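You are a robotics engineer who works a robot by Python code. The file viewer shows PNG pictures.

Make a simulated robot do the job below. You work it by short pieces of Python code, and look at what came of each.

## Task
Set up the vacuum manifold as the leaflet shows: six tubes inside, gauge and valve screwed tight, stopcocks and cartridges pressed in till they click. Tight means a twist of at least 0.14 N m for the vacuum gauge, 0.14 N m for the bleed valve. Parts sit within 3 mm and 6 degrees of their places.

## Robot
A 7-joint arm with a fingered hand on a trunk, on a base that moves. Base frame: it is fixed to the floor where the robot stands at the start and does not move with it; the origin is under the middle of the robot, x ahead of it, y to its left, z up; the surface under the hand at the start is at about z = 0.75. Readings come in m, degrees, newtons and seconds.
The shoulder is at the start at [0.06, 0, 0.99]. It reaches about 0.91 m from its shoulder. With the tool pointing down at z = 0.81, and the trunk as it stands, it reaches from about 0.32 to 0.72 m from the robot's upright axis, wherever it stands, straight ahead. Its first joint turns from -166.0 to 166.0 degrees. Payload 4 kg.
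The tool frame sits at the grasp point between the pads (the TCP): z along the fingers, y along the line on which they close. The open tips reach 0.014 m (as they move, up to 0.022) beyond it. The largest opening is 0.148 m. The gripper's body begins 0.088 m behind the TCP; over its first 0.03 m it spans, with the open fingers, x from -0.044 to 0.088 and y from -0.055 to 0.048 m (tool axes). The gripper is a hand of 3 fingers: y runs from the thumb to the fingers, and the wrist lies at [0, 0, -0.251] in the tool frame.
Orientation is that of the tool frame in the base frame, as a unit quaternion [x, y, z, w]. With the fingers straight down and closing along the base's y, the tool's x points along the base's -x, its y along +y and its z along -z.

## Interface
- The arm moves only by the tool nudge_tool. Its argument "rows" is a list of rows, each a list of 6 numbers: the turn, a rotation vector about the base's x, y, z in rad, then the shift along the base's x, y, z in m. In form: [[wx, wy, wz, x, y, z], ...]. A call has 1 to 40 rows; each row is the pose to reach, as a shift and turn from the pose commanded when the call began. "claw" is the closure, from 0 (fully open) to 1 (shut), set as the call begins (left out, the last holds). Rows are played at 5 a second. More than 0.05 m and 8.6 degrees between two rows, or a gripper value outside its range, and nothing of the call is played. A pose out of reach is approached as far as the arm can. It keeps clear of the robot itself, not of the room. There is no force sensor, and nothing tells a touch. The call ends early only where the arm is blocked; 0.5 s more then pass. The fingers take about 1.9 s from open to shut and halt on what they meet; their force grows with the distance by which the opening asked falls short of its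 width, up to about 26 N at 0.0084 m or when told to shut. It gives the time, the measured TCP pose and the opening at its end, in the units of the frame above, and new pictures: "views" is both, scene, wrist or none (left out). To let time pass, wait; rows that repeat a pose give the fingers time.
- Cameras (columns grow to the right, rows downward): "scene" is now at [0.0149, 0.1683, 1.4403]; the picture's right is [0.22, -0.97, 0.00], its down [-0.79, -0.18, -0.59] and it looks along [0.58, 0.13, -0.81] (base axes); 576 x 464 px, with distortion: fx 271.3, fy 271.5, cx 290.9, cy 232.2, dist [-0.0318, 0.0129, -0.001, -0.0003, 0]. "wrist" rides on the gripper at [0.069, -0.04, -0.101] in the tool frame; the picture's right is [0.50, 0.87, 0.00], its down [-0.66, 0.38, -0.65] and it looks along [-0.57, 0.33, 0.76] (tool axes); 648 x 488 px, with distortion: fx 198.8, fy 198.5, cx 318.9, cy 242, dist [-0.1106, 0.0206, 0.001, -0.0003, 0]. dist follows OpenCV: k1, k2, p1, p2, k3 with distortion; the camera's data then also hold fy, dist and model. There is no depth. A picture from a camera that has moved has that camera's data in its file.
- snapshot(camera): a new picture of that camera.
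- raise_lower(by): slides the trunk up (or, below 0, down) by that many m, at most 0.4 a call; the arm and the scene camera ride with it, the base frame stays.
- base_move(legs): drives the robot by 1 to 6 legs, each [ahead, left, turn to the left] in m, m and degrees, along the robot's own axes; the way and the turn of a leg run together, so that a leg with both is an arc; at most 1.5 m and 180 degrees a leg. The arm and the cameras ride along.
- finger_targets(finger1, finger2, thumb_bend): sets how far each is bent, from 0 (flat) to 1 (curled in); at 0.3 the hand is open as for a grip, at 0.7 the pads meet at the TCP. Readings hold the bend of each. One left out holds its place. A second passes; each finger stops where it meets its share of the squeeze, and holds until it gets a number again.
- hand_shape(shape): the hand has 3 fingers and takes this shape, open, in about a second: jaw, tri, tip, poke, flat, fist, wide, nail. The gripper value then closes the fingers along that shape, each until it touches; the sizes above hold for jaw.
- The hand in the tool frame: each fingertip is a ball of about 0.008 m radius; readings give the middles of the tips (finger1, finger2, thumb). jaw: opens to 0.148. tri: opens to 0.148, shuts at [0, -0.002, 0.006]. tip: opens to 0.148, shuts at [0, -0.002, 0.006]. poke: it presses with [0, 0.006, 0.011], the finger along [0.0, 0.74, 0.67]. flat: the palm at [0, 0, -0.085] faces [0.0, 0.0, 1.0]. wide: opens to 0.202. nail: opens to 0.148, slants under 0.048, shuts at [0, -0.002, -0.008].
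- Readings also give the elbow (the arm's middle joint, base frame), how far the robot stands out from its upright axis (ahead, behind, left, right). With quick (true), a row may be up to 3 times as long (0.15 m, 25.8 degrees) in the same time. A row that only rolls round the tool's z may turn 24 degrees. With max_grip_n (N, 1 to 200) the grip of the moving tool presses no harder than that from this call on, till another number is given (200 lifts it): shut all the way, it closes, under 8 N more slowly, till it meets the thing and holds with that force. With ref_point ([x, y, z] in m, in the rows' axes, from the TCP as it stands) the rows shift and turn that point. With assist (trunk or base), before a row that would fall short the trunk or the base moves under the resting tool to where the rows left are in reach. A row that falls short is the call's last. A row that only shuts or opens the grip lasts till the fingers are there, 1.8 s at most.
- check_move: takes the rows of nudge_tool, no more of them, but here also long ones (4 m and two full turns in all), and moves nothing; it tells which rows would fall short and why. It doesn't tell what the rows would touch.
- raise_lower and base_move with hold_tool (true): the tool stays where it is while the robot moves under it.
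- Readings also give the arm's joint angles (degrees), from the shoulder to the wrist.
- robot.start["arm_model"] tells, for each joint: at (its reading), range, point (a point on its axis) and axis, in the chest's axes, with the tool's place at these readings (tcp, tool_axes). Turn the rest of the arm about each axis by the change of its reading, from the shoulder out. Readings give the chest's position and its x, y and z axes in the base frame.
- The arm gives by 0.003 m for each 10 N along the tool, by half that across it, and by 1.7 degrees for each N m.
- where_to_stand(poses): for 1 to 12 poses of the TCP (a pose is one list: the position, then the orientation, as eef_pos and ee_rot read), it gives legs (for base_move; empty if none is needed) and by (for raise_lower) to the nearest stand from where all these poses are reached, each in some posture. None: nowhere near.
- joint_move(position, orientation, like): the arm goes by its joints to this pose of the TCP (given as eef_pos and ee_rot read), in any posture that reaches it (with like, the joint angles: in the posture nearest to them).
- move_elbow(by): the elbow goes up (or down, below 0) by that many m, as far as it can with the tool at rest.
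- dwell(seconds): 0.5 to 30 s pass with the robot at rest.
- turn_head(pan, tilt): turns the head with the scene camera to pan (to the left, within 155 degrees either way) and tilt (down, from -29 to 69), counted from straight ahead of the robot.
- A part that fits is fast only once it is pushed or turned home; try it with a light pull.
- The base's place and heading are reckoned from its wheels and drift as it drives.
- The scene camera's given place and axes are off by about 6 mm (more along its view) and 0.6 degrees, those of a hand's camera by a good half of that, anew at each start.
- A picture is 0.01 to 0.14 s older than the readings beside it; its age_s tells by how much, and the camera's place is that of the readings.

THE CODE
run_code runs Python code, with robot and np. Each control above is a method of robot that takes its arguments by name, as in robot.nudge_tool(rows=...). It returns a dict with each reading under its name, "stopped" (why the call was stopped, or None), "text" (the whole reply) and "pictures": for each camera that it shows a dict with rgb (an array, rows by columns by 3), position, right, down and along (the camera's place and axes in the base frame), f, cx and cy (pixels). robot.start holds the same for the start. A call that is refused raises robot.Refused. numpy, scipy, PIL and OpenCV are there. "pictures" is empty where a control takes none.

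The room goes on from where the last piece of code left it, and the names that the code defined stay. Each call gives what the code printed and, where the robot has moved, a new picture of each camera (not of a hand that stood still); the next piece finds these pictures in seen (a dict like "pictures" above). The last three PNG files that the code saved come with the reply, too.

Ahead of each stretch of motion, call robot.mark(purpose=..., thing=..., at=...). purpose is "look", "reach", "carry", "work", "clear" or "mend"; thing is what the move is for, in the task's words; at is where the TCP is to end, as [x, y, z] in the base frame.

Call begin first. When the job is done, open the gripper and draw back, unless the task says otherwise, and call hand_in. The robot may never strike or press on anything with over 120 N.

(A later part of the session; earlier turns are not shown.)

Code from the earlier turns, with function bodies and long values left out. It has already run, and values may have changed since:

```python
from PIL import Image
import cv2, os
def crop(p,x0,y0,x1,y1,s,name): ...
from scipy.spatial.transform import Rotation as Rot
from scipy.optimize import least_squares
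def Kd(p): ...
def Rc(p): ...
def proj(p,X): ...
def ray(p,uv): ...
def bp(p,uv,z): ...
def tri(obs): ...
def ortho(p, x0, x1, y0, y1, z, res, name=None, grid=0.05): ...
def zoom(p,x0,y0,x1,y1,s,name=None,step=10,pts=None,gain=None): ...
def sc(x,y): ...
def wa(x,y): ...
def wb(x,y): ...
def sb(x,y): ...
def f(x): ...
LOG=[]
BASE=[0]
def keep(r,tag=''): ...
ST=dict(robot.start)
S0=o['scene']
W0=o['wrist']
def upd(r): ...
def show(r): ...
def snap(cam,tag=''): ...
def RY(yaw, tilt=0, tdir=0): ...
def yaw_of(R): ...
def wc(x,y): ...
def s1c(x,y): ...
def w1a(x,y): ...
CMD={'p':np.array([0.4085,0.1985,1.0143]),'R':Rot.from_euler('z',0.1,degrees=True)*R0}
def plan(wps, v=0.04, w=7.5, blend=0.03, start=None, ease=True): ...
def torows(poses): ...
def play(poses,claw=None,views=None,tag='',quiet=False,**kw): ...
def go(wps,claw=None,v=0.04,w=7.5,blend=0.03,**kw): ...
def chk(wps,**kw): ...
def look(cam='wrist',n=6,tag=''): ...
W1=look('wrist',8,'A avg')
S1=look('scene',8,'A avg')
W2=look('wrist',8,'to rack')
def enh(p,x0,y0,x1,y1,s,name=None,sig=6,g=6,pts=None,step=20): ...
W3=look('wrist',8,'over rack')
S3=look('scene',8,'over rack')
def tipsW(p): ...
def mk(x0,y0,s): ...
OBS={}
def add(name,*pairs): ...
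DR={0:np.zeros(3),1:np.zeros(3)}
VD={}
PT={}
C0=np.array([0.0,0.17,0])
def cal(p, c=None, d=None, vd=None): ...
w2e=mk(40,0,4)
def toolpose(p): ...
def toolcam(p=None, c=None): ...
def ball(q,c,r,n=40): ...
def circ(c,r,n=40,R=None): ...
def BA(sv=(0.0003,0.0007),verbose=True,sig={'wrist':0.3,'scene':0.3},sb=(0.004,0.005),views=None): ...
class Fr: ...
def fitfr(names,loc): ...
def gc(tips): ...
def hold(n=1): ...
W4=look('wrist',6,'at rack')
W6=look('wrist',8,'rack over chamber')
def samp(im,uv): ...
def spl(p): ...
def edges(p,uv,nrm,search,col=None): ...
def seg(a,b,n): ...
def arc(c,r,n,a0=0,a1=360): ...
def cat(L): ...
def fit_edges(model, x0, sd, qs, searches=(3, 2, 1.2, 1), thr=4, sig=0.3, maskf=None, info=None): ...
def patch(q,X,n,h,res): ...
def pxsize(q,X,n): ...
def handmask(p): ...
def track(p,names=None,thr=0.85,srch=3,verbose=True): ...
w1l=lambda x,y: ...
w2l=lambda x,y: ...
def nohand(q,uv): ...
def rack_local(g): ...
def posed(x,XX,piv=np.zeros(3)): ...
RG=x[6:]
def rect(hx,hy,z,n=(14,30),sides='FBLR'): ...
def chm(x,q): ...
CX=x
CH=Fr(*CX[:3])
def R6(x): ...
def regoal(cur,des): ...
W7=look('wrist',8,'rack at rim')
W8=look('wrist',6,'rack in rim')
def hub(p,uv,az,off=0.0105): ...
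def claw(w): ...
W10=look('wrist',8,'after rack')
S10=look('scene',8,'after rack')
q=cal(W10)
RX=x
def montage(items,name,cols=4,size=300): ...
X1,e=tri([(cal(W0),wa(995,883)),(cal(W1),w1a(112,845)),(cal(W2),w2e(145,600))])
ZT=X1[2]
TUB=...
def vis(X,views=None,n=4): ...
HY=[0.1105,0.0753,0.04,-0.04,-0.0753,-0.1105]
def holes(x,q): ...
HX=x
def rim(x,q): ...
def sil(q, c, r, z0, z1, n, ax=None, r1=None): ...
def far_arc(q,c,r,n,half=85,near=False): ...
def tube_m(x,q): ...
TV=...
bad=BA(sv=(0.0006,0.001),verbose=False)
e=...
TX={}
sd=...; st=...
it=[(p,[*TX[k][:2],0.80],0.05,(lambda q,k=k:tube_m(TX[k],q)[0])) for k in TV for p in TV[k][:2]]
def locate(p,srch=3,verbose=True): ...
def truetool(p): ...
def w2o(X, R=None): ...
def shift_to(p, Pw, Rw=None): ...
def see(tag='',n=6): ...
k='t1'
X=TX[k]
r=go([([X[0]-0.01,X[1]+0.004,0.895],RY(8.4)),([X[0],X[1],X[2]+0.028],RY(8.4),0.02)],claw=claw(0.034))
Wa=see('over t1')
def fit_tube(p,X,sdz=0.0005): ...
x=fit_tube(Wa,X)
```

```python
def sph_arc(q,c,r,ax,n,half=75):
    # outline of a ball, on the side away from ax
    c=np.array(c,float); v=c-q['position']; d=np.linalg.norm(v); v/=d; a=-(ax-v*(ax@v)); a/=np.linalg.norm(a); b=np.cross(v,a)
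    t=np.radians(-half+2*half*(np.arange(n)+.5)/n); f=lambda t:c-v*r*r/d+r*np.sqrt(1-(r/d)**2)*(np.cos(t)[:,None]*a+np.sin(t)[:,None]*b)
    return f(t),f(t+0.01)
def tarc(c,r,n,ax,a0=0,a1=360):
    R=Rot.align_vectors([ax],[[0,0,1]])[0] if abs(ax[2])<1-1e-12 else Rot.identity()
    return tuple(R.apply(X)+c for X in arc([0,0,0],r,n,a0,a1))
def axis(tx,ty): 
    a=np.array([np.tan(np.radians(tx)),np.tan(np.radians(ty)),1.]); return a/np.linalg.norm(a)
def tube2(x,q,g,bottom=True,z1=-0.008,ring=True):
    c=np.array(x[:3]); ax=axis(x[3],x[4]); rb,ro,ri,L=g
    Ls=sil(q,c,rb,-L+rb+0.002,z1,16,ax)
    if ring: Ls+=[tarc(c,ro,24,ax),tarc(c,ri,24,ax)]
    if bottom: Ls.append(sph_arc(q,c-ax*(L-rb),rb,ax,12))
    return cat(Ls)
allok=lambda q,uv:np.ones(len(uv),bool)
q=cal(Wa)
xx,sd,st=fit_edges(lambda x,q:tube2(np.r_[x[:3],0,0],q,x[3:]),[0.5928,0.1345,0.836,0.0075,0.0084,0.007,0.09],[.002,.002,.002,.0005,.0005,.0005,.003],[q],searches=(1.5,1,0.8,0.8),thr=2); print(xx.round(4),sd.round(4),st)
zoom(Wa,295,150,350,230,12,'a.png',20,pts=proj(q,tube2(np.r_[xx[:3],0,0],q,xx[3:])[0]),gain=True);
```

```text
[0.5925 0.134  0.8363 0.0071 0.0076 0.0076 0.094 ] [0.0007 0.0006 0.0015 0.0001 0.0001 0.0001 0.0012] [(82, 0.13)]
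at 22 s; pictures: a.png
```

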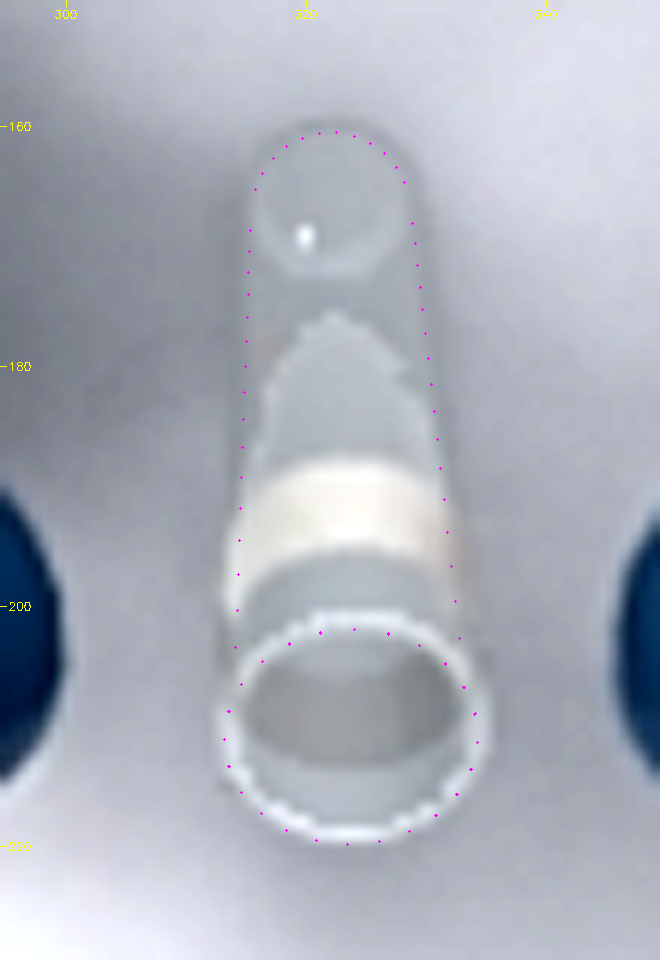

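```python
def edges(p,uv,nrm,search,col=None):
    s=np.arange(-search-0.5,search+0.51,0.125); tg=np.c_[-nrm[:,1],nrm[:,0]]
    prof=sum(samp(spl(p),uv[:,None]+s[None,:,None]*nrm[:,None]+k*tg[:,None]) for k in(-0.7,0,0.7))/3
    g=prof[:,8:]-prof[:,:-8]; s=s[4:-4]
    m=np.linalg.norm(g,axis=2)
    if col is not None:
        has=np.abs(col).sum(1)>0; m=np.where(has[:,None],np.maximum((g*col[:,None,:]).sum(2),0),m)
    mm=m*np.exp(-0.5*(s/(search*1.5))**2)
    pk=np.zeros_like(m,bool); pk[:,1:-1]=(m[:,1:-1]>=m[:,2:])&(m[:,1:-1]>m[:,:-2])
    k=np.argmax(np.where(pk,mm,-1),1); i=np.arange(len(k)); ok=pk[i,k]
    return s[k],m[i,k]*ok
BR=np.ones(3)/3**.5
def E(sg,inside=None,col=None):
    # an edge piece; col = colour inside minus colour outside
    n=len(sg[0]); I=np.broadcast_to(sg[0] if inside is None else np.array(inside,float),(n,3)); C=np.broadcast_to(np.zeros(3) if col is None else np.array(col,float)/np.linalg.norm(col),(n,3))
    return sg[0],sg[1],I,C
def ecat(L): 
    L=[l if len(l)==4 else E(l) for l in L]; return tuple(np.concatenate([l[i] for l in L]) for i in range(4))
def fit_edges(model,x0,sd,qs,searches=(3,2,1.2,1),thr=4,sig=0.3,maskf=None,xs=None):
    x0=np.array(x0,float); x=x0.copy() if xs is None else np.array(xs,float); sd=np.array(sd,float)
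    for sr in searches:
        M=[]
        for q in qs:
            mo=model(x,q); X,X2=mo[:2]; uv=proj(q,X); t=proj(q,X2)-uv; t/=np.linalg.norm(t,axis=1,keepdims=True)+1e-12; n=np.c_[t[:,1],-t[:,0]]
            col=mo[3]*np.sign(((proj(q,mo[2])-uv)*n).sum(1))[:,None] if len(mo)>2 else None
            d,m=edges(q,uv,n,sr,col); H,W=q['rgb'].shape[:2]
            ok=(m>thr)&(uv[:,0]>3)&(uv[:,0]<W-4)&(uv[:,1]>3)&(uv[:,1]<H-4)
            if maskf: ok&=maskf(q,uv)
            M.append((uv+d[:,None]*n,n,ok))
        def f(z):
            y=x0+z*sd; out=[]
            for q,(u,n,ok) in zip(qs,M):
                e=((proj(q,model(y,q)[0])-u)*n).sum(1)[ok]/max(sig,sr*0.25); out.append(np.sign(e)*np.sqrt(2*np.log1p(e*e/2)))
            return np.r_[np.concatenate(out),z]
        r=least_squares(f,(x-x0)/sd+1e-3,method='lm',max_nfev=400,diff_step=None); x=x0+r.x*sd
    cov=np.linalg.inv(r.jac.T@r.jac)
    es=[((proj(q,model(x,q)[0])-u)*n).sum(1)[ok] for q,(u,n,ok) in zip(qs,M)]
    st=[(int(len(e)),round(float(np.median(np.abs(e))),2) if len(e) else None) for e in es]
    return x,np.sqrt(np.diag(cov))*sd,st
def tube2(x,q,g,bottom=True,z1=-0.026,ring=True,pol=None):
    c=np.array(x[:3]); ax=axis(x[3],x[4]); rb,ro,ri,L=g; cb=c-ax*(L-rb)
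    Ls=[E(s,cb,pol) for s in sil(q,c,rb,-L+rb+0.002,z1,16,ax)]
    if ring: Ls+=[E(tarc(c,ro,24,ax),c,BR),E(tarc(c,ri,24,ax),c,-BR)]
    if bottom: Ls.append(E(sph_arc(q,cb,rb,ax,12),cb,pol))
    return ecat(Ls)
xx,sd,st=fit_edges(lambda x,q:tube2(np.r_[x[:3],0,0],q,x[3:],pol=-BR),[0.5928,0.1345,0.836,0.008,0.0084,0.007,0.09],[.002,.002,.0005,.0005,.0005,.0005,.003],[q],searches=(1.5,1.2,1,1),thr=1.5); print(xx.round(4),sd.round(4),st)
TG=xx[3:]
zoom(Wa,295,150,350,230,12,'a.png',20,pts=proj(q,tube2(np.r_[xx[:3],0,0],q,xx[3:])[0]),gain=True)
tp,tR=truetool(Wa); print('in tool',(tR.inv().apply(xx[:3]-tp)*1000).round(1))
```

```text
[0.592  0.1338 0.836  0.0085 0.0081 0.0069 0.0937] [0.0002 0.0002 0.0005 0.0001 0.0001 0.0001 0.0006] [(85, 0.12)]
in tool [-1.5  2.2 26.3]
at 22 s; pictures: a.png
```

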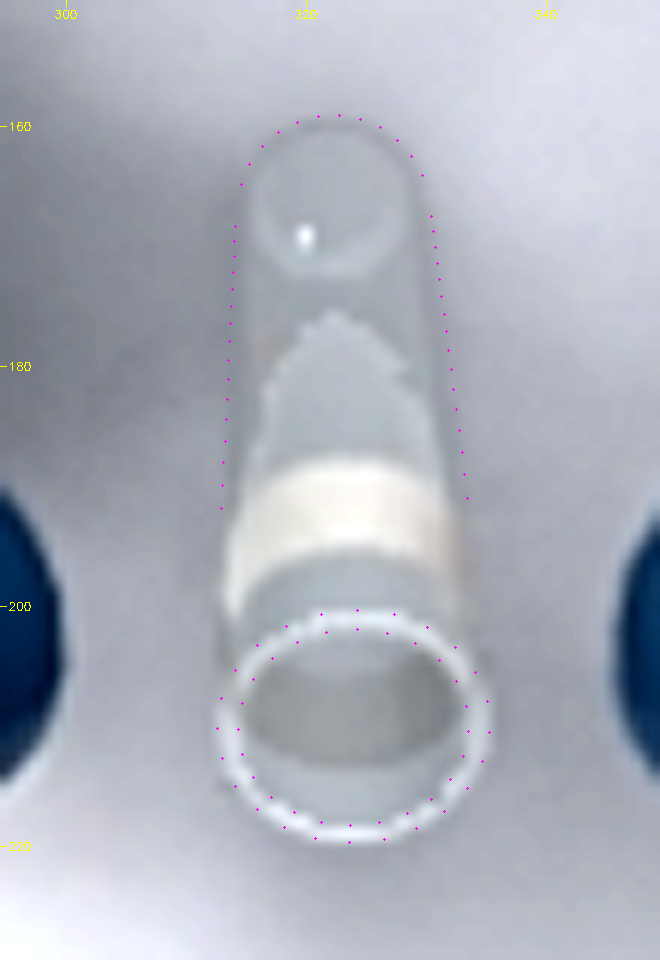

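```python
TG=np.array([0.008,0.0081,0.0069,0.0925])
HF=Fr(0.4238,0.2127,8.35); ZP=0.8105
def hole(i): return HF.w([0,HY[i-1],ZP])
p,R=shift_to(Wa,[xx[0],xx[1],xx[2]-0.003])
go([(p+[0,0,0.018],R),(p,R)],v=0.012,blend=0.005)
Wb=see('at t1',4); tp,tR=truetool(Wb); print('before grip, tube top in tool',(tR.inv().apply(xx[:3]-tp)*1000).round(1))
r=play(hold(1),claw=1.0,max_grip_n=7); print(r['fingertips'],gc(r['fingertips']))
Wc=see('t1 gripped',4)
zoom(Wb,260,140,385,280,5,'a.png',20); zoom(Wc,260,140,385,280,5,'b.png',20);
```

```text
t 23.2 cmd [0.5931 0.1354 0.8336] err mm [ 0.3 -0.6  0.7] deg [0.23 0.02 0.09] w 0.0349 J [-3.5, 42.3, -11.1, 78.6, 8.8, 59.9, -107.9] chest z 0.9911
view 20 pts 1 med 0.05 [ 0.5 -0.   0.4] [-0.   -0.01  0.  ]
before grip, tube top in tool [ 1.5 -1.  -2.2]
t 24.6 cmd [0.5931 0.1354 0.8336] err mm [-0.4 -0.2 -0.5] deg [0.23 0.02 0.09] w 0.0118 J [-3.5, 42.2, -11.1, 78.6, 8.8, 59.9, -107.8] chest z 0.9911
[[0.0141, 0.0082, 0.0052], [-0.0105, 0.0064, 0.0054], [0.0002, -0.0111, 0.006]] (array([0.00217824, 0.0021307 ]), np.float64(0.013377771369334091))
view 21 pts 1 med 1.80 [-0.  -0.8 -0. ] [-0.02 -0.01 -0.  ]
at 25 s; pictures: scene, wrist, a.png, b.png
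```

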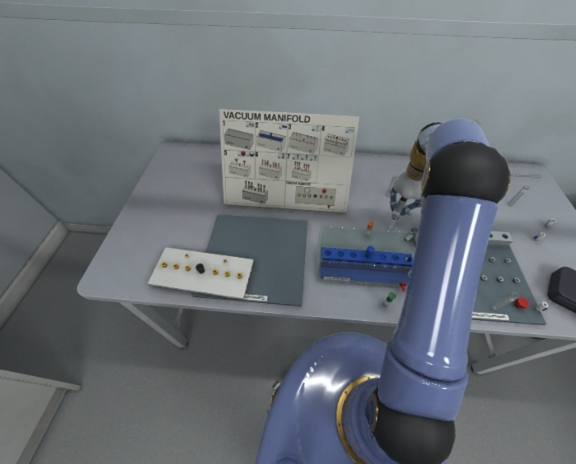

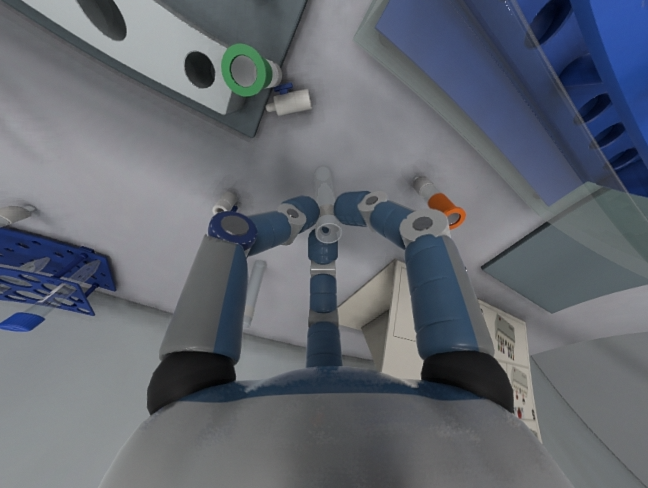

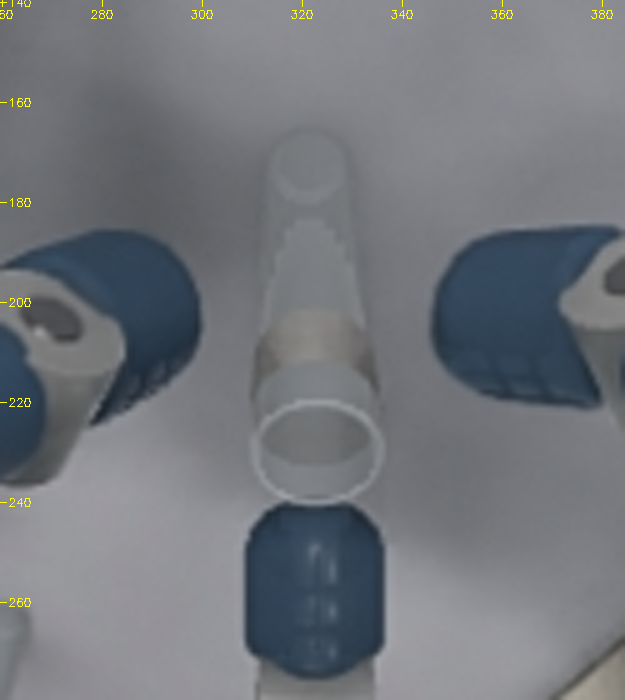

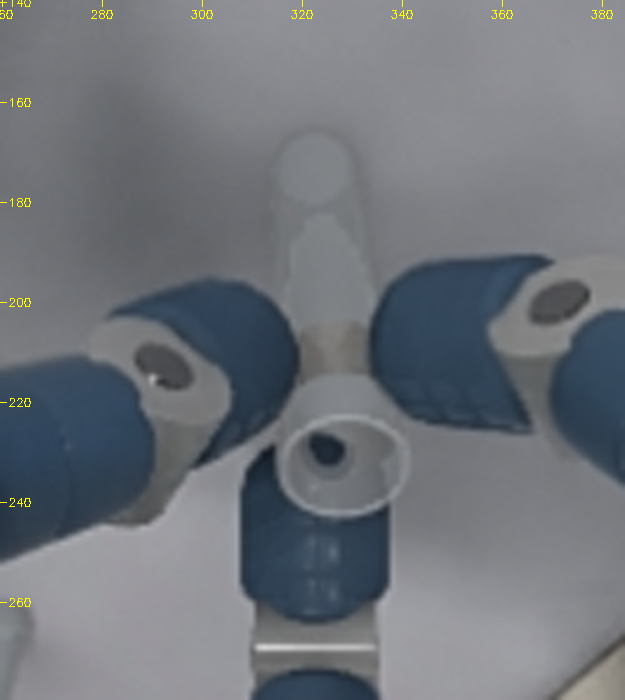

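```python
H=hole(1); robot.mark(purpose='carry',thing='tube',at=[H[0],H[1],0.87])
p0=CMD['p'].copy()
r=go([(p0+[0,0,0.02],CMD['R'],0.02),(p0+[-0.01,0.01,0.135],CMD['R']),([H[0],H[1],0.972],RY(8.4)),([H[0],H[1],0.955],RY(8.4),0.02)],blend=0.025)
print(r['fingertips'],gc(r['fingertips']))
Wa=see('t1 over hole',8); q=cal(Wa); tp,tR=truetool(Wa)
def held_tube(p,x0=None,name='a.png'):
    q=cal(p); tp,tR=truetool(p); c=gc(p['tips'])[0]
    if x0 is None:
        a=tR.apply([0,0,-1]); x0=np.r_[tp+tR.apply([c[0],c[1],-0.003]),np.degrees(np.arctan(a[:2]/a[2]))]
    return x0
x0=held_tube(Wa)
zoom(Wa,270,130,380,260,8,'a.png',20,pts=proj(q,np.r_[tube2(x0,q,TG)[0],circ(H,0.0093)]));
```

```text
t 27.6 cmd [0.4078 0.322  0.955 ] err mm [-0.4 -2.3  0. ] deg [0.  0.  0.2] w 0.0112 J [-28.1, 8.8, -5.9, 107.9, 1.0, 63.4, -76.9] chest z 0.9912
[[0.0141, 0.0082, 0.0052], [-0.0112, 0.006, 0.0051], [0.0002, -0.0111, 0.006]] (array([0.00186233, 0.00235822]), np.float64(0.013560494105131457))
view 22 pts 27 med 0.07 [ 0.4 -0.7  0. ] [-0.04 -0.02  0.04]
at 28 s; pictures: scene, wrist, a.png
```

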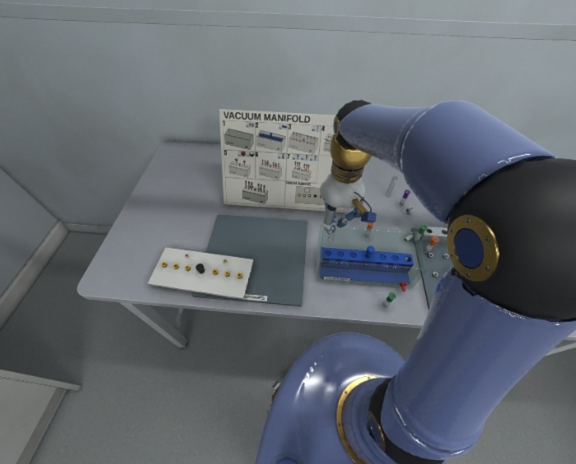

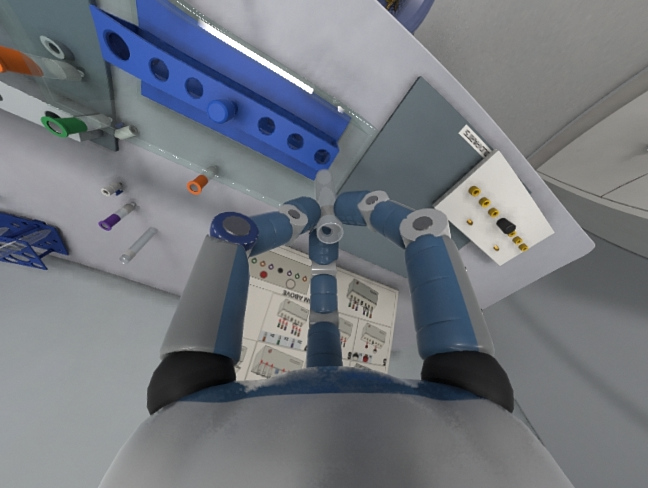

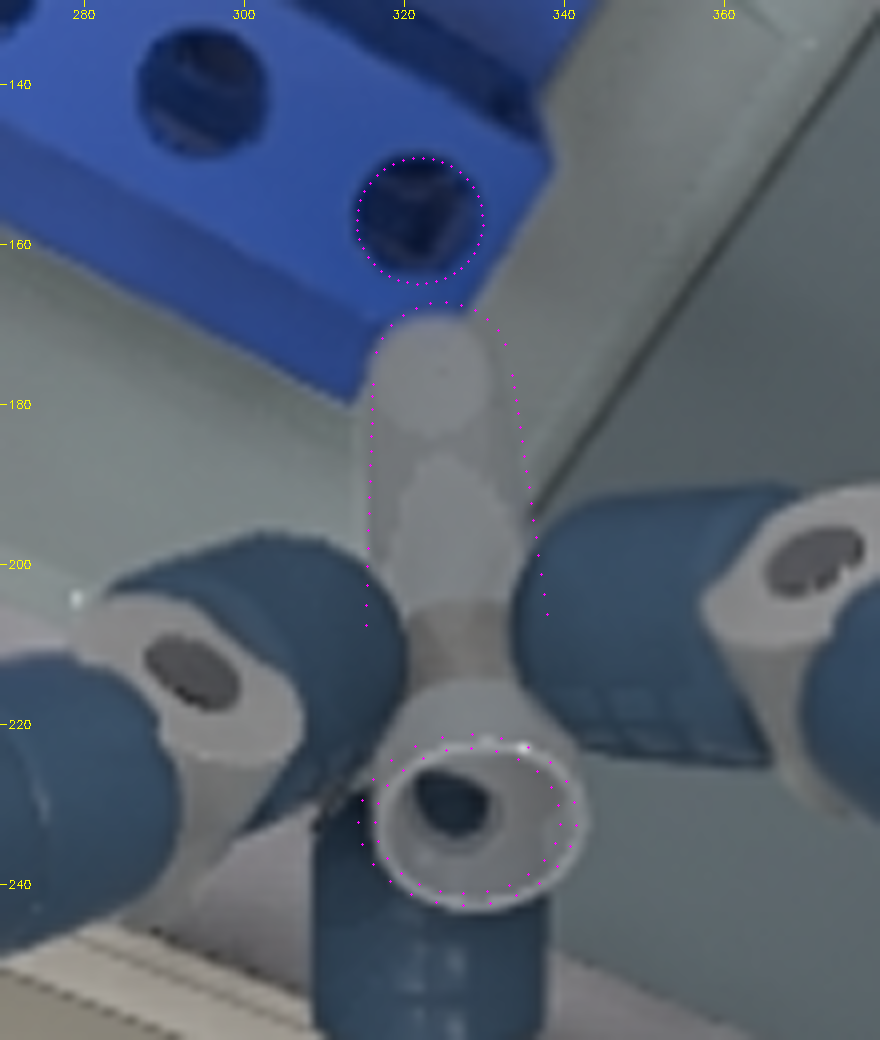

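```python
def fit_held_tube(p,x0=None,name='a.png',ztop=None):
    q=cal(p); tp,tR=truetool(p); x0=held_tube(p) if x0 is None else np.array(x0)
    if ztop is not None: x0[2]=ztop
    # ring first
    def ring(x,q): 
        c=np.array(x[:3]); ax=axis(x0[3],x0[4]); return ecat([E(tarc(c,TG[1],24,ax),c,BR),E(tarc(c,TG[2],24,ax),c,-BR)])
    c,sd,st0=fit_edges(ring,x0[:3],[.003,.003,.0007],[q],searches=(3,2,1.2,1),thr=2)
    x1=np.r_[c,x0[3:]]
    x,sd,st=fit_edges(lambda x,q:tube2(x,q,TG,z1=-0.045),x1,[.001,.001,.0007,3,3],[q],searches=(3,2,1.5,1.2),thr=2)
    ax=axis(x[3],x[4]); bot=x[:3]-ax*TG[3]
    print('held',x.round(4),st0,st,'top in tool',(tR.inv().apply(x[:3]-tp)*1000).round(1),'bottom in tool',(tR.inv().apply(bot-tp)*1000).round(1),'bottom',bot.round(4))
    return x,bot
def fit_holes(p,which=range(6),x0=None):
    def m(x,q):
        F=Fr(*x[:3]); return ecat([E(tuple(F.w(X) for X in arc([0,HY[i],x[3]],0.0094,20)),F.w([0,HY[i],x[3]]),-BR) for i in which])
    x,sd,st=fit_edges(m,[*HF.c[:2],HF.yaw,ZP],[.002,.002,.15,.0005],[cal(p)],searches=(2,1.2,1),maskf=nohand); print('holes',x.round(4),st); return x
x,bot=fit_held_tube(Wa); hx=fit_holes(Wa)
zoom(Wa,270,130,380,260,8,'a.png',20,pts=proj(q,np.r_[tube2(x,q,TG,z1=-0.045)[0],circ(Fr(*hx[:3]).w([0,HY[0],hx[3]]),0.0094)]));
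```

```text
held [ 0.4046  0.3232  0.9567 -1.392   0.5783] [(48, 0.13)] [(90, 0.12)] top in tool [ 2.2  3.3 -3.2] bottom in tool [ 0.2  2.  89.2] bottom [0.4069 0.3223 0.8642]
holes [0.4236 0.2121 8.3746 0.8103] [(114, 0.15)]
at 28 s; pictures: a.png
```

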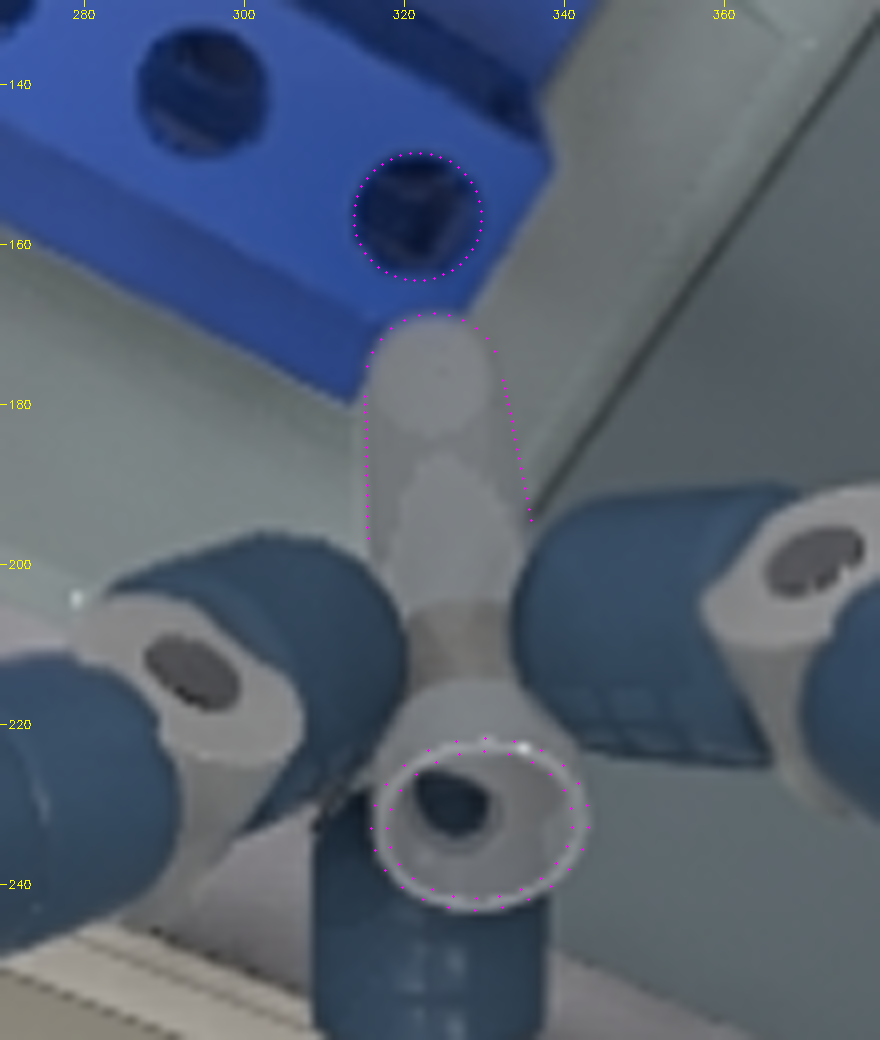

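```python
HF=Fr(0.4237,0.2123,8.36); ZP=0.8104
def upright_goal(p,x,ref,goal,keep=0.5,dyaw=0,level=1.0):
    # command that puts the held part's point ref (world, as seen in p) at goal with its axis upright
    ax=axis(x[3],x[4]); dR=Rot.from_euler('z',dyaw,degrees=True)*Rot.from_rotvec(Rot.align_vectors([[0,0,1]],[ax])[0].as_rotvec()*level); tp,tR=truetool(p)
    Pw=np.array(goal)+dR.apply(tp-ref); pc,Rcm=shift_to(p,Pw,dR*tR)
    err=w2o(tp)-p['cmd'][0]; err[2]=0
    return pc+err*(1-keep),Rcm
H=hole(1); p,R=upright_goal(Wa,x,bot,H+[0,0,0.007]); print('err',((truetool(Wa)[0]-Wa['cmd'][0])*1000).round(1))
go([(p+[0,0,0.03],R),(p,R)],v=0.02,blend=0.01)
Wb=see('t1 at hole',6); print('err',((truetool(Wb)[0]-Wb['cmd'][0])*1000).round(1))
def carry_over(pa,x,pb):
    # pose x of a held part seen in pa, carried over to pb
    ta,Ra=truetool(pa); tb,Rb=truetool(pb); D=Rb*Ra.inv(); a=D.apply(axis(x[3],x[4])); return np.r_[tb+D.apply(x[:3]-ta),np.degrees(np.arctan(a[:2]/a[2])),x[5:]]
x,bot=fit_held_tube(Wb,carry_over(Wa,x,Wb)); hx=fit_holes(Wb,range(1,6)); H=Fr(*hx[:3]).w([0,HY[0],hx[3]]); print('off',((bot-H)*1000).round(1))
q=cal(Wb); zoom(Wb,270,130,380,260,8,'a.png',20,pts=proj(q,np.r_[tube2(x,q,TG,z1=-0.045)[0],circ(H,0.0094)]));
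```

```text
err [-0.5 -1.7 -1.5]
t 28.7 cmd [0.4104 0.3196 0.9081] err mm [-0.5 -1.4 -1.4] deg [ 0.13 -0.08  0.09] w 0.0131 J [-26.7, 13.0, -5.7, 111.4, 2.9, 56.8, -79.2] chest z 0.9912
view 23 pts 19 med 0.10 [ 0.9 -0.6 -1.4] [-0.05 -0.07  0.03]
err [-0.4 -1.1 -1.1]
held [ 0.4106  0.3235  0.9079 -0.1474  0.3553] [(48, 0.25)] [(85, 0.25)] top in tool [-1.3  4.9 -0.8] bottom in tool [-3.4  2.9 91.6] bottom [0.4109 0.3229 0.8154]
holes [0.4236 0.212  8.3854 0.8108] [(88, 0.26)]
off [3.4 1.6 4.6]
at 29 s; pictures: scene, wrist, a.png
```

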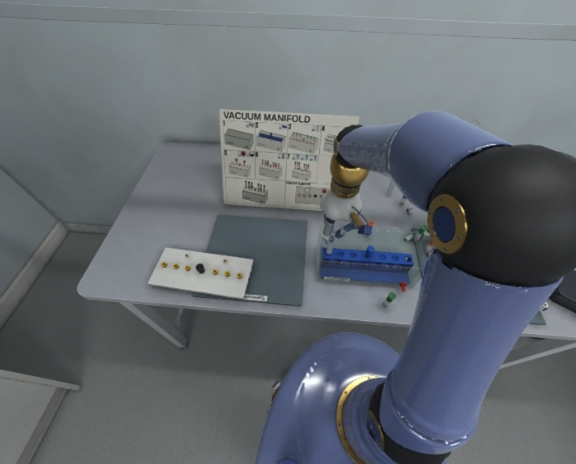

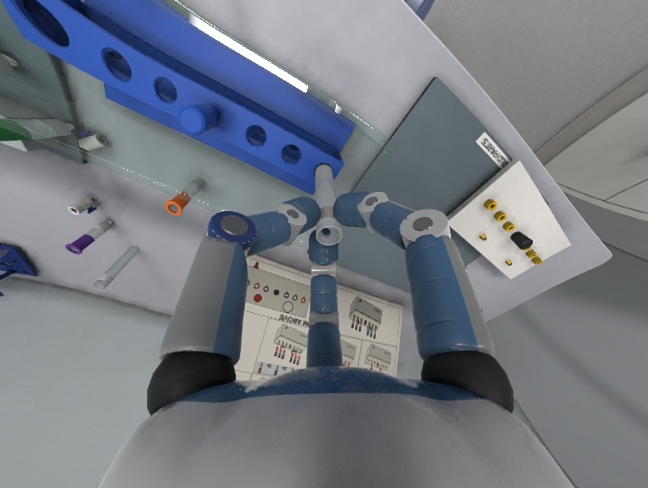

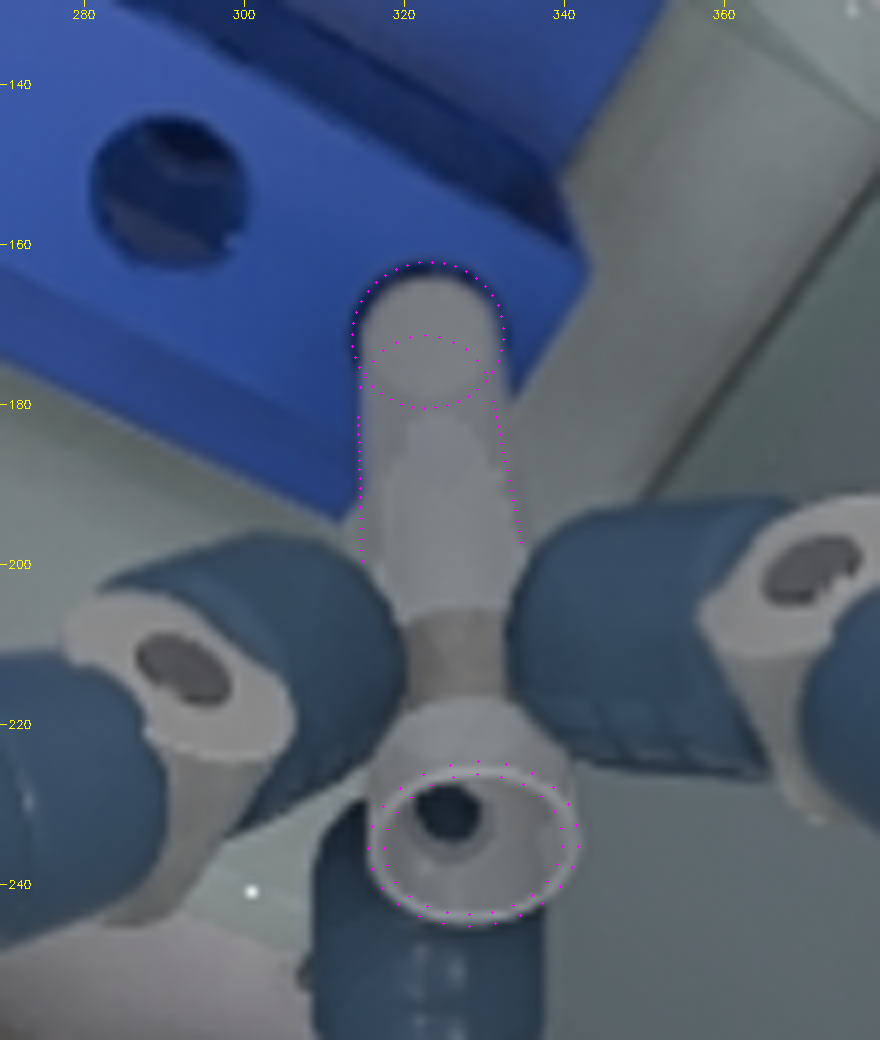

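```python
def fit_held_tube(p,x0=None,ztop=None,bot_uv=None):
    q=cal(p); tp,tR=truetool(p); x0=held_tube(p) if x0 is None else np.array(x0)
    if ztop is not None: x0[2]=ztop
    def ring(x,q): 
        c=np.array(x[:3]); ax=axis(x0[3],x0[4]); return ecat([E(tarc(c,TG[1],24,ax),c,BR),E(tarc(c,TG[2],24,ax),c,-BR)])
    c,sd,st0=fit_edges(ring,x0[:3],[.003,.003,.0004],[q],searches=(3,2,1.2,1),thr=2)
    # coarse search of the tilt by edge strength of the end
    best=None
    for tx in np.arange(-7,7.1,0.7):
        for ty in np.arange(-7,7.1,0.7):
            xx=np.r_[c,x0[3]+tx,x0[4]+ty]; ax=axis(*xx[3:]); cb=c-ax*(TG[3]-TG[0])
            X,X2=cat([sph_arc(q,cb,TG[0],ax,12,85)]+sil(q,c,TG[0],-TG[3]+0.01,-0.05,4,ax)); uv=proj(q,X); t=proj(q,X2)-uv; t/=np.linalg.norm(t,axis=1,keepdims=True); n=np.c_[t[:,1],-t[:,0]]
            g=np.linalg.norm(samp(spl(p),uv+0.7*n)-samp(spl(p),uv-0.7*n),axis=1); s=np.sqrt(g).mean()
            if best is None or s>best[0]: best=(s,xx)
    x,sd,st=fit_edges(lambda x,q:tube2(x,q,TG,z1=-0.045),best[1],[.001,.001,.0004,2,2],[q],searches=(1.5,1.2,1),thr=2)
    ax=axis(x[3],x[4]); bot=x[:3]-ax*TG[3]
    print('held',x.round(4),st0,st,'top in tool',(tR.inv().apply(x[:3]-tp)*1000).round(1),'bottom in tool',(tR.inv().apply(bot-tp)*1000).round(1),'bottom',bot.round(4))
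    return x,bot
print(ST['fingertips'],gc(ST['fingertips']))
Wb2=see('t1 at hole again',6); x,bot=fit_held_tube(Wb2); print('off',((bot-H)*1000).round(1))
xc,_=fit_held_tube(Wc)
q=cal(Wb2); zoom(Wb2,270,130,380,260,8,'a.png',20,pts=proj(q,np.r_[tube2(x,q,TG,z1=-0.045)[0],circ(H,0.0094)]))
Sb=look('scene',12); locate(Sb); q=cal(Sb); zoom(Sb,305,205,365,270,14,'b.png',10,pts=proj(q,np.r_[tube2(x,q,TG,z1=-0.01)[0],circ(H,0.0094)]),gain=True);
```

```text
[[0.0141, 0.0082, 0.0052], [-0.012, 0.0066, 0.0063], [0.0, -0.0109, 0.0052]] (array([0.00132742, 0.00287452]), np.float64(0.013838332231598098))
view 24 pts 19 med 0.10 [ 0.9 -0.7 -1.4] [-0.05 -0.07  0.03]
held [0.4094 0.3223 0.9101 3.3869 2.6656] [(48, 0.25)] [(89, 0.12)] top in tool [ 0.2  3.9 -3. ] bottom in tool [ 4.2 -0.9 89.3] bottom [0.4039 0.318  0.8178]
off [-3.6 -3.4  7.1]
held [ 0.5922  0.1388  0.8357 -7.1673 -5.8103] [(48, 0.13)] [(69, 0.27)] top in tool [ 0.5  3.6 -2. ] bottom in tool [-12.   10.6  89.4] bottom [0.6036 0.1481 0.7444]
view 25 pts 38 med 0.05 [ 0. -0.  0.] [-0.   -0.   -0.01]
at 29 s; pictures: a.png, b.png
```

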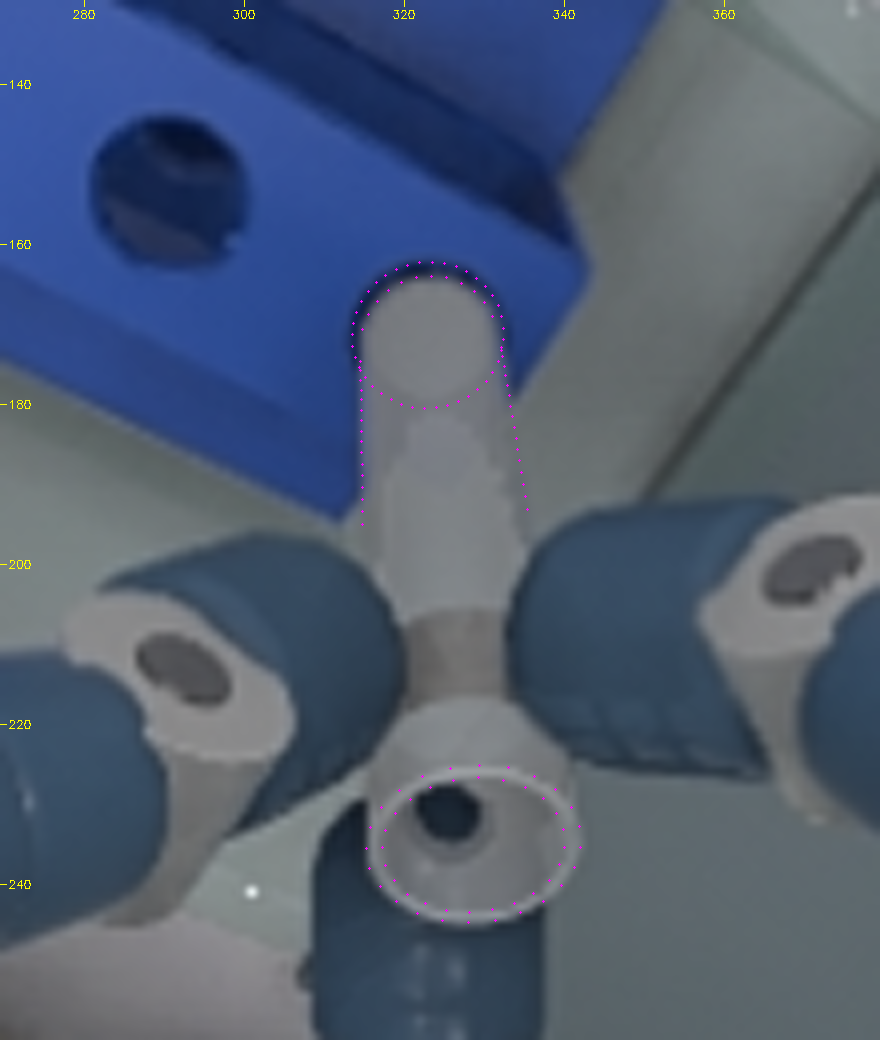

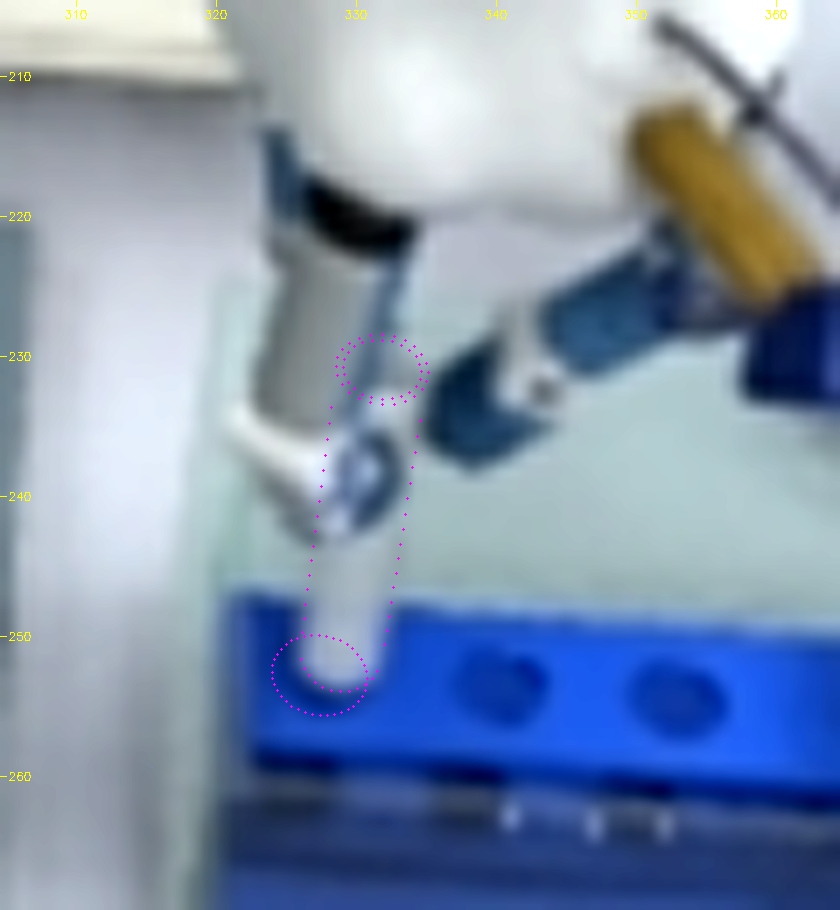

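```python
p,R=upright_goal(Wb2,x,bot,H+[0,0,0.004],keep=1.0,level=0)
go([(p,R),(p+[0,0,-0.012],R)],v=0.005,blend=0.002)
print(ST['fingertips'],gc(ST['fingertips']))
Wb=see('t1 entering',6); x,bot=fit_held_tube(Wb,carry_over(Wb2,x,Wb)); print('off',((bot-H)*1000).round(1))
q=cal(Wb); zoom(Wb,270,130,380,260,8,'a.png',20,pts=proj(q,np.r_[tube2(x,q,TG,z1=-0.045)[0],circ(H,0.0094)]));
```

```text
t 30.0 cmd [0.414 0.323 0.893] err mm [-1.8  0.  -1.3] deg [ 0.13 -0.08  0.09] w 0.0131 J [-26.8, 14.8, -5.4, 111.7, 3.1, 54.5, -78.9] chest z 0.9912
[[0.0133, 0.0073, 0.0055], [-0.012, 0.0066, 0.0063], [0.0, -0.0109, 0.0052]] (array([0.00077327, 0.00249453]), np.float64(0.013416832846337344))
view 26 pts 15 med 0.11 [-0.1 -0.4  0.5] [ 0.02 -0.05  0.03]
held [0.4125 0.3272 0.8953 3.7443 3.5323] [(48, 0.12)] [(89, 0.12)] top in tool [-0.2  4.1 -3. ] bottom in tool [ 4.9 -2.1 89.1] bottom [0.4065 0.3216 0.8032]
off [-1.   0.2 -7.6]
at 30 s; pictures: scene, wrist, a.png
```

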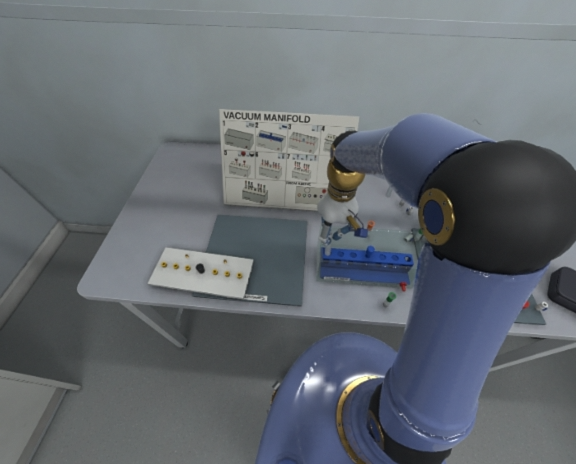

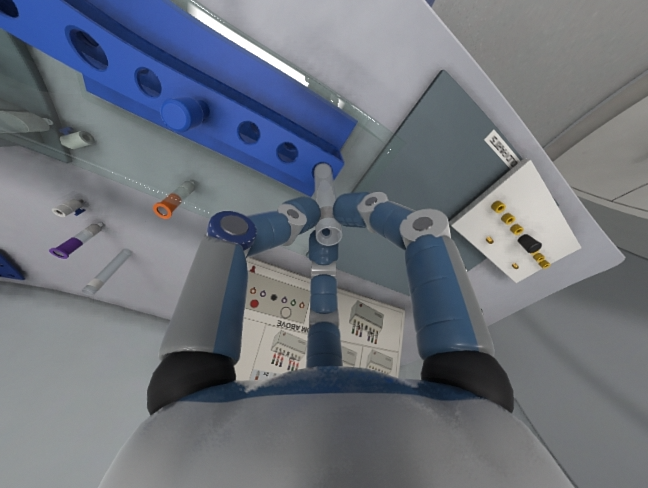

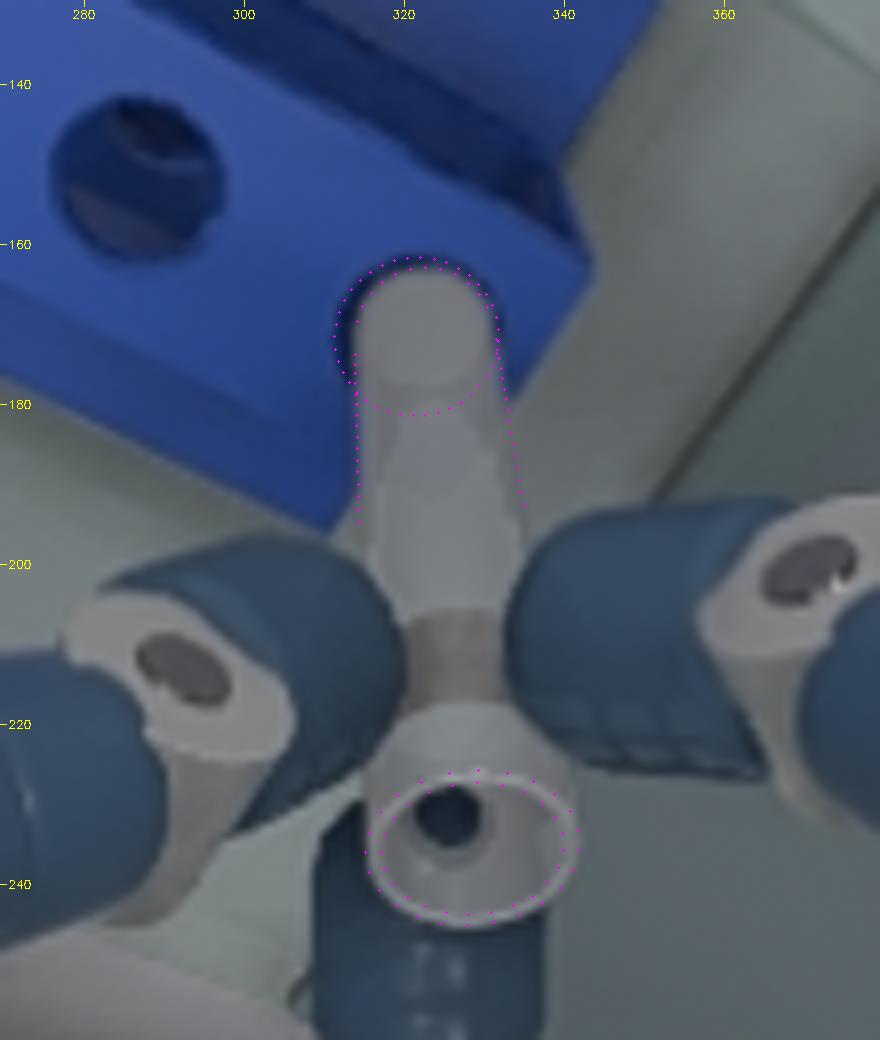

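```python
ax=axis(x[3],x[4]); ref=x[:3]+ax*(ZP-x[2])/ax[2]
p1,R1=upright_goal(Wb,x,ref,H+[0,0,-0.004],keep=1.0)
dz=0.866-(x[2]-0.004)
go([(p1,R1),(p1+[0,0,dz],R1)],v=0.008,w=2,blend=0.003)
print(ST['fingertips'],gc(ST['fingertips']))
Wc=see('t1 in',6); x,bot=fit_held_tube(Wc,carry_over(Wb,x,Wc)); print('off',((bot-H)*1000).round(1),((x[:3]-H)*1000).round(1))
q=cal(Wc); zoom(Wc,250,130,400,260,7,'a.png',20,pts=proj(q,np.r_[tube2(x,q,TG,z1=-0.045)[0],circ(H,0.0094),CH.w(seg([-.05,.127,.8574],[.05,.127,.8574],40)[0])]));
```

```text
t 31.6 cmd [0.4093 0.3172 0.8642] err mm [-0.9  0.5  0.1] deg [-0.01 -0.23  0.14] w 0.0128 J [-24.8, 13.7, -4.9, 119.4, 6.1, 43.3, -83.0] chest z 0.9912
[[0.0133, 0.0073, 0.0055], [-0.0122, 0.0065, 0.0052], [0.0, -0.0109, 0.0052]] (array([0.00068621, 0.00255815]), np.float64(0.013475633942499052))
view 27 pts 15 med 0.16 [ 0.1 -0.5  0.7] [ 0.   -0.07  0.05]
held [ 0.4084  0.3209  0.8674 -6.5692 -6.5073] [(48, 0.14)] [(72, 0.21)] top in tool [-0.5  3.9 -3.1] bottom in tool [-7.4  6.7 89.1] bottom [0.4189 0.3314 0.7761]
off [ 11.4  10.  -34.6] [ 0.8 -0.4 56.7]
at 32 s; pictures: scene, wrist, a.png
```

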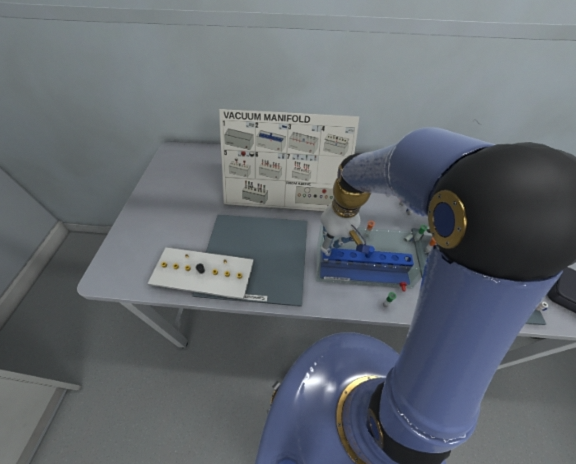

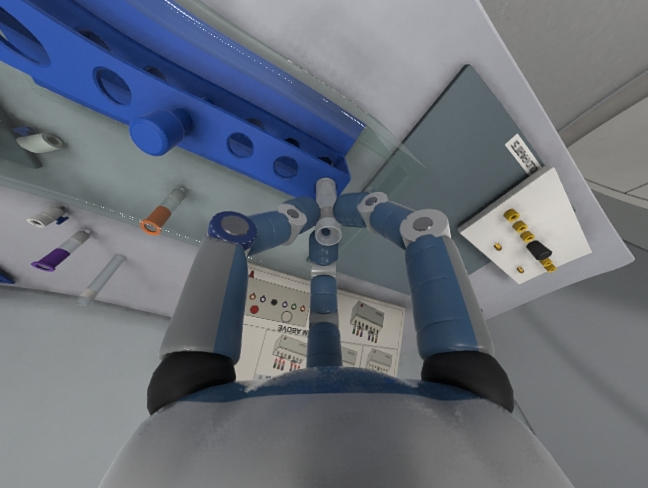

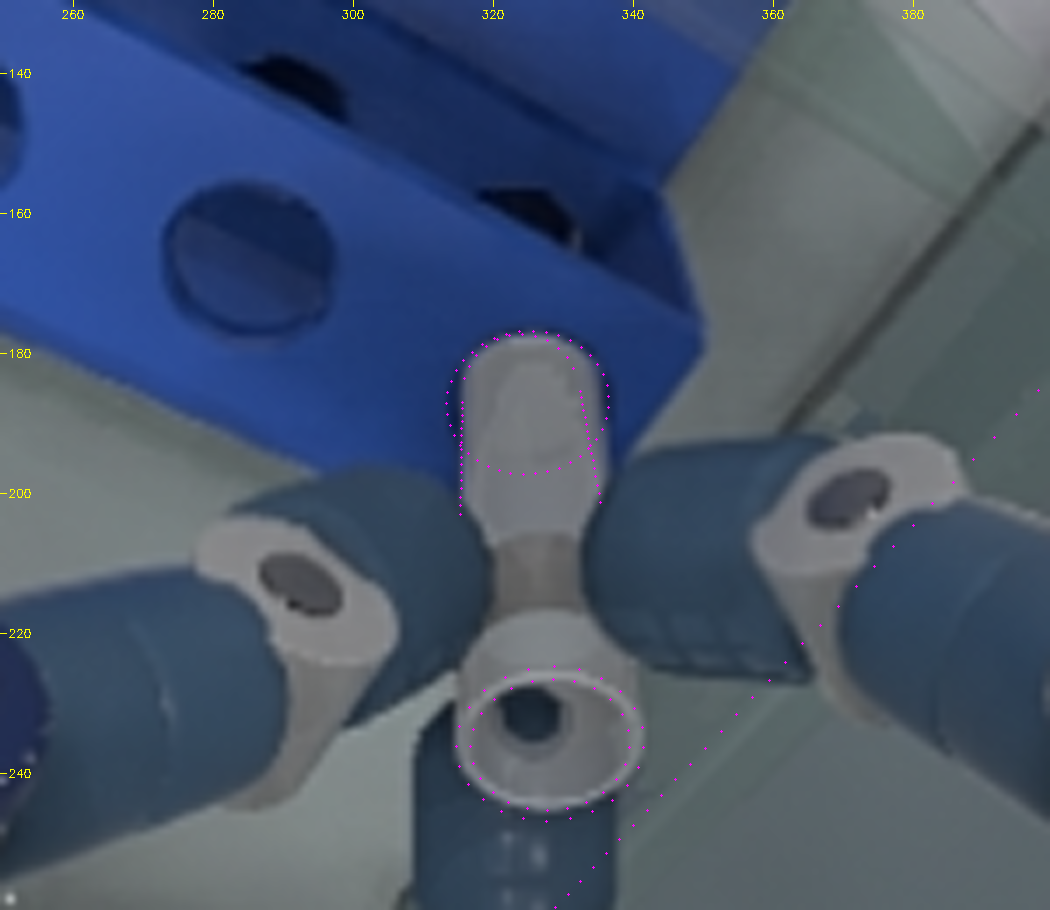

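```python
robot.mark(purpose='clear',thing='tube',at=[0.409,0.31,0.90])
p0=CMD['p'].copy()
play(hold(2)+[(p0+[0,0,0.004],CMD['R'])],claw=claw(0.019),quiet=True)
X=np.array([0.3329,-0.0015,0.8415]); robot.mark(purpose='reach',thing='tube',at=[X[0],X[1],X[2]-0.003])
r=go([(p0+[0,-0.003,0.04],RY(8.4),0.025),([0.40,0.25,0.925],RY(8.4))],claw=claw(0.034),blend=0.015)
Wa=see('after t1',6)
zoom(Wa,300,60,520,240,5,'a.png',20)
print(chk([([X[0],X[1],0.90],RY(8.4)),(X,RY(8.4)),(X+[0,0,0.13],RY(8.4))]))
```

```text
t 34.5 cmd [0.4   0.25  0.925] err mm [-1.9 -1.2 -0.6] deg [ 0.    0.   -0.14] w 0.0334 J [-20.8, 6.3, -8.4, 116.9, 1.1, 56.9, -86.6] chest z 0.9912
view 28 pts 19 med 0.09 [ 0.1  0.1 -0.2] [ 0.06 -0.05 -0.05]
every row is in reach
fingertips at the last pose, as now bent (base frame): [[0.309, 0.007, 0.966], [0.351, 0.014, 0.966], [0.336, -0.026, 0.966]]
at 34 s; pictures: scene, wrist, a.png
```

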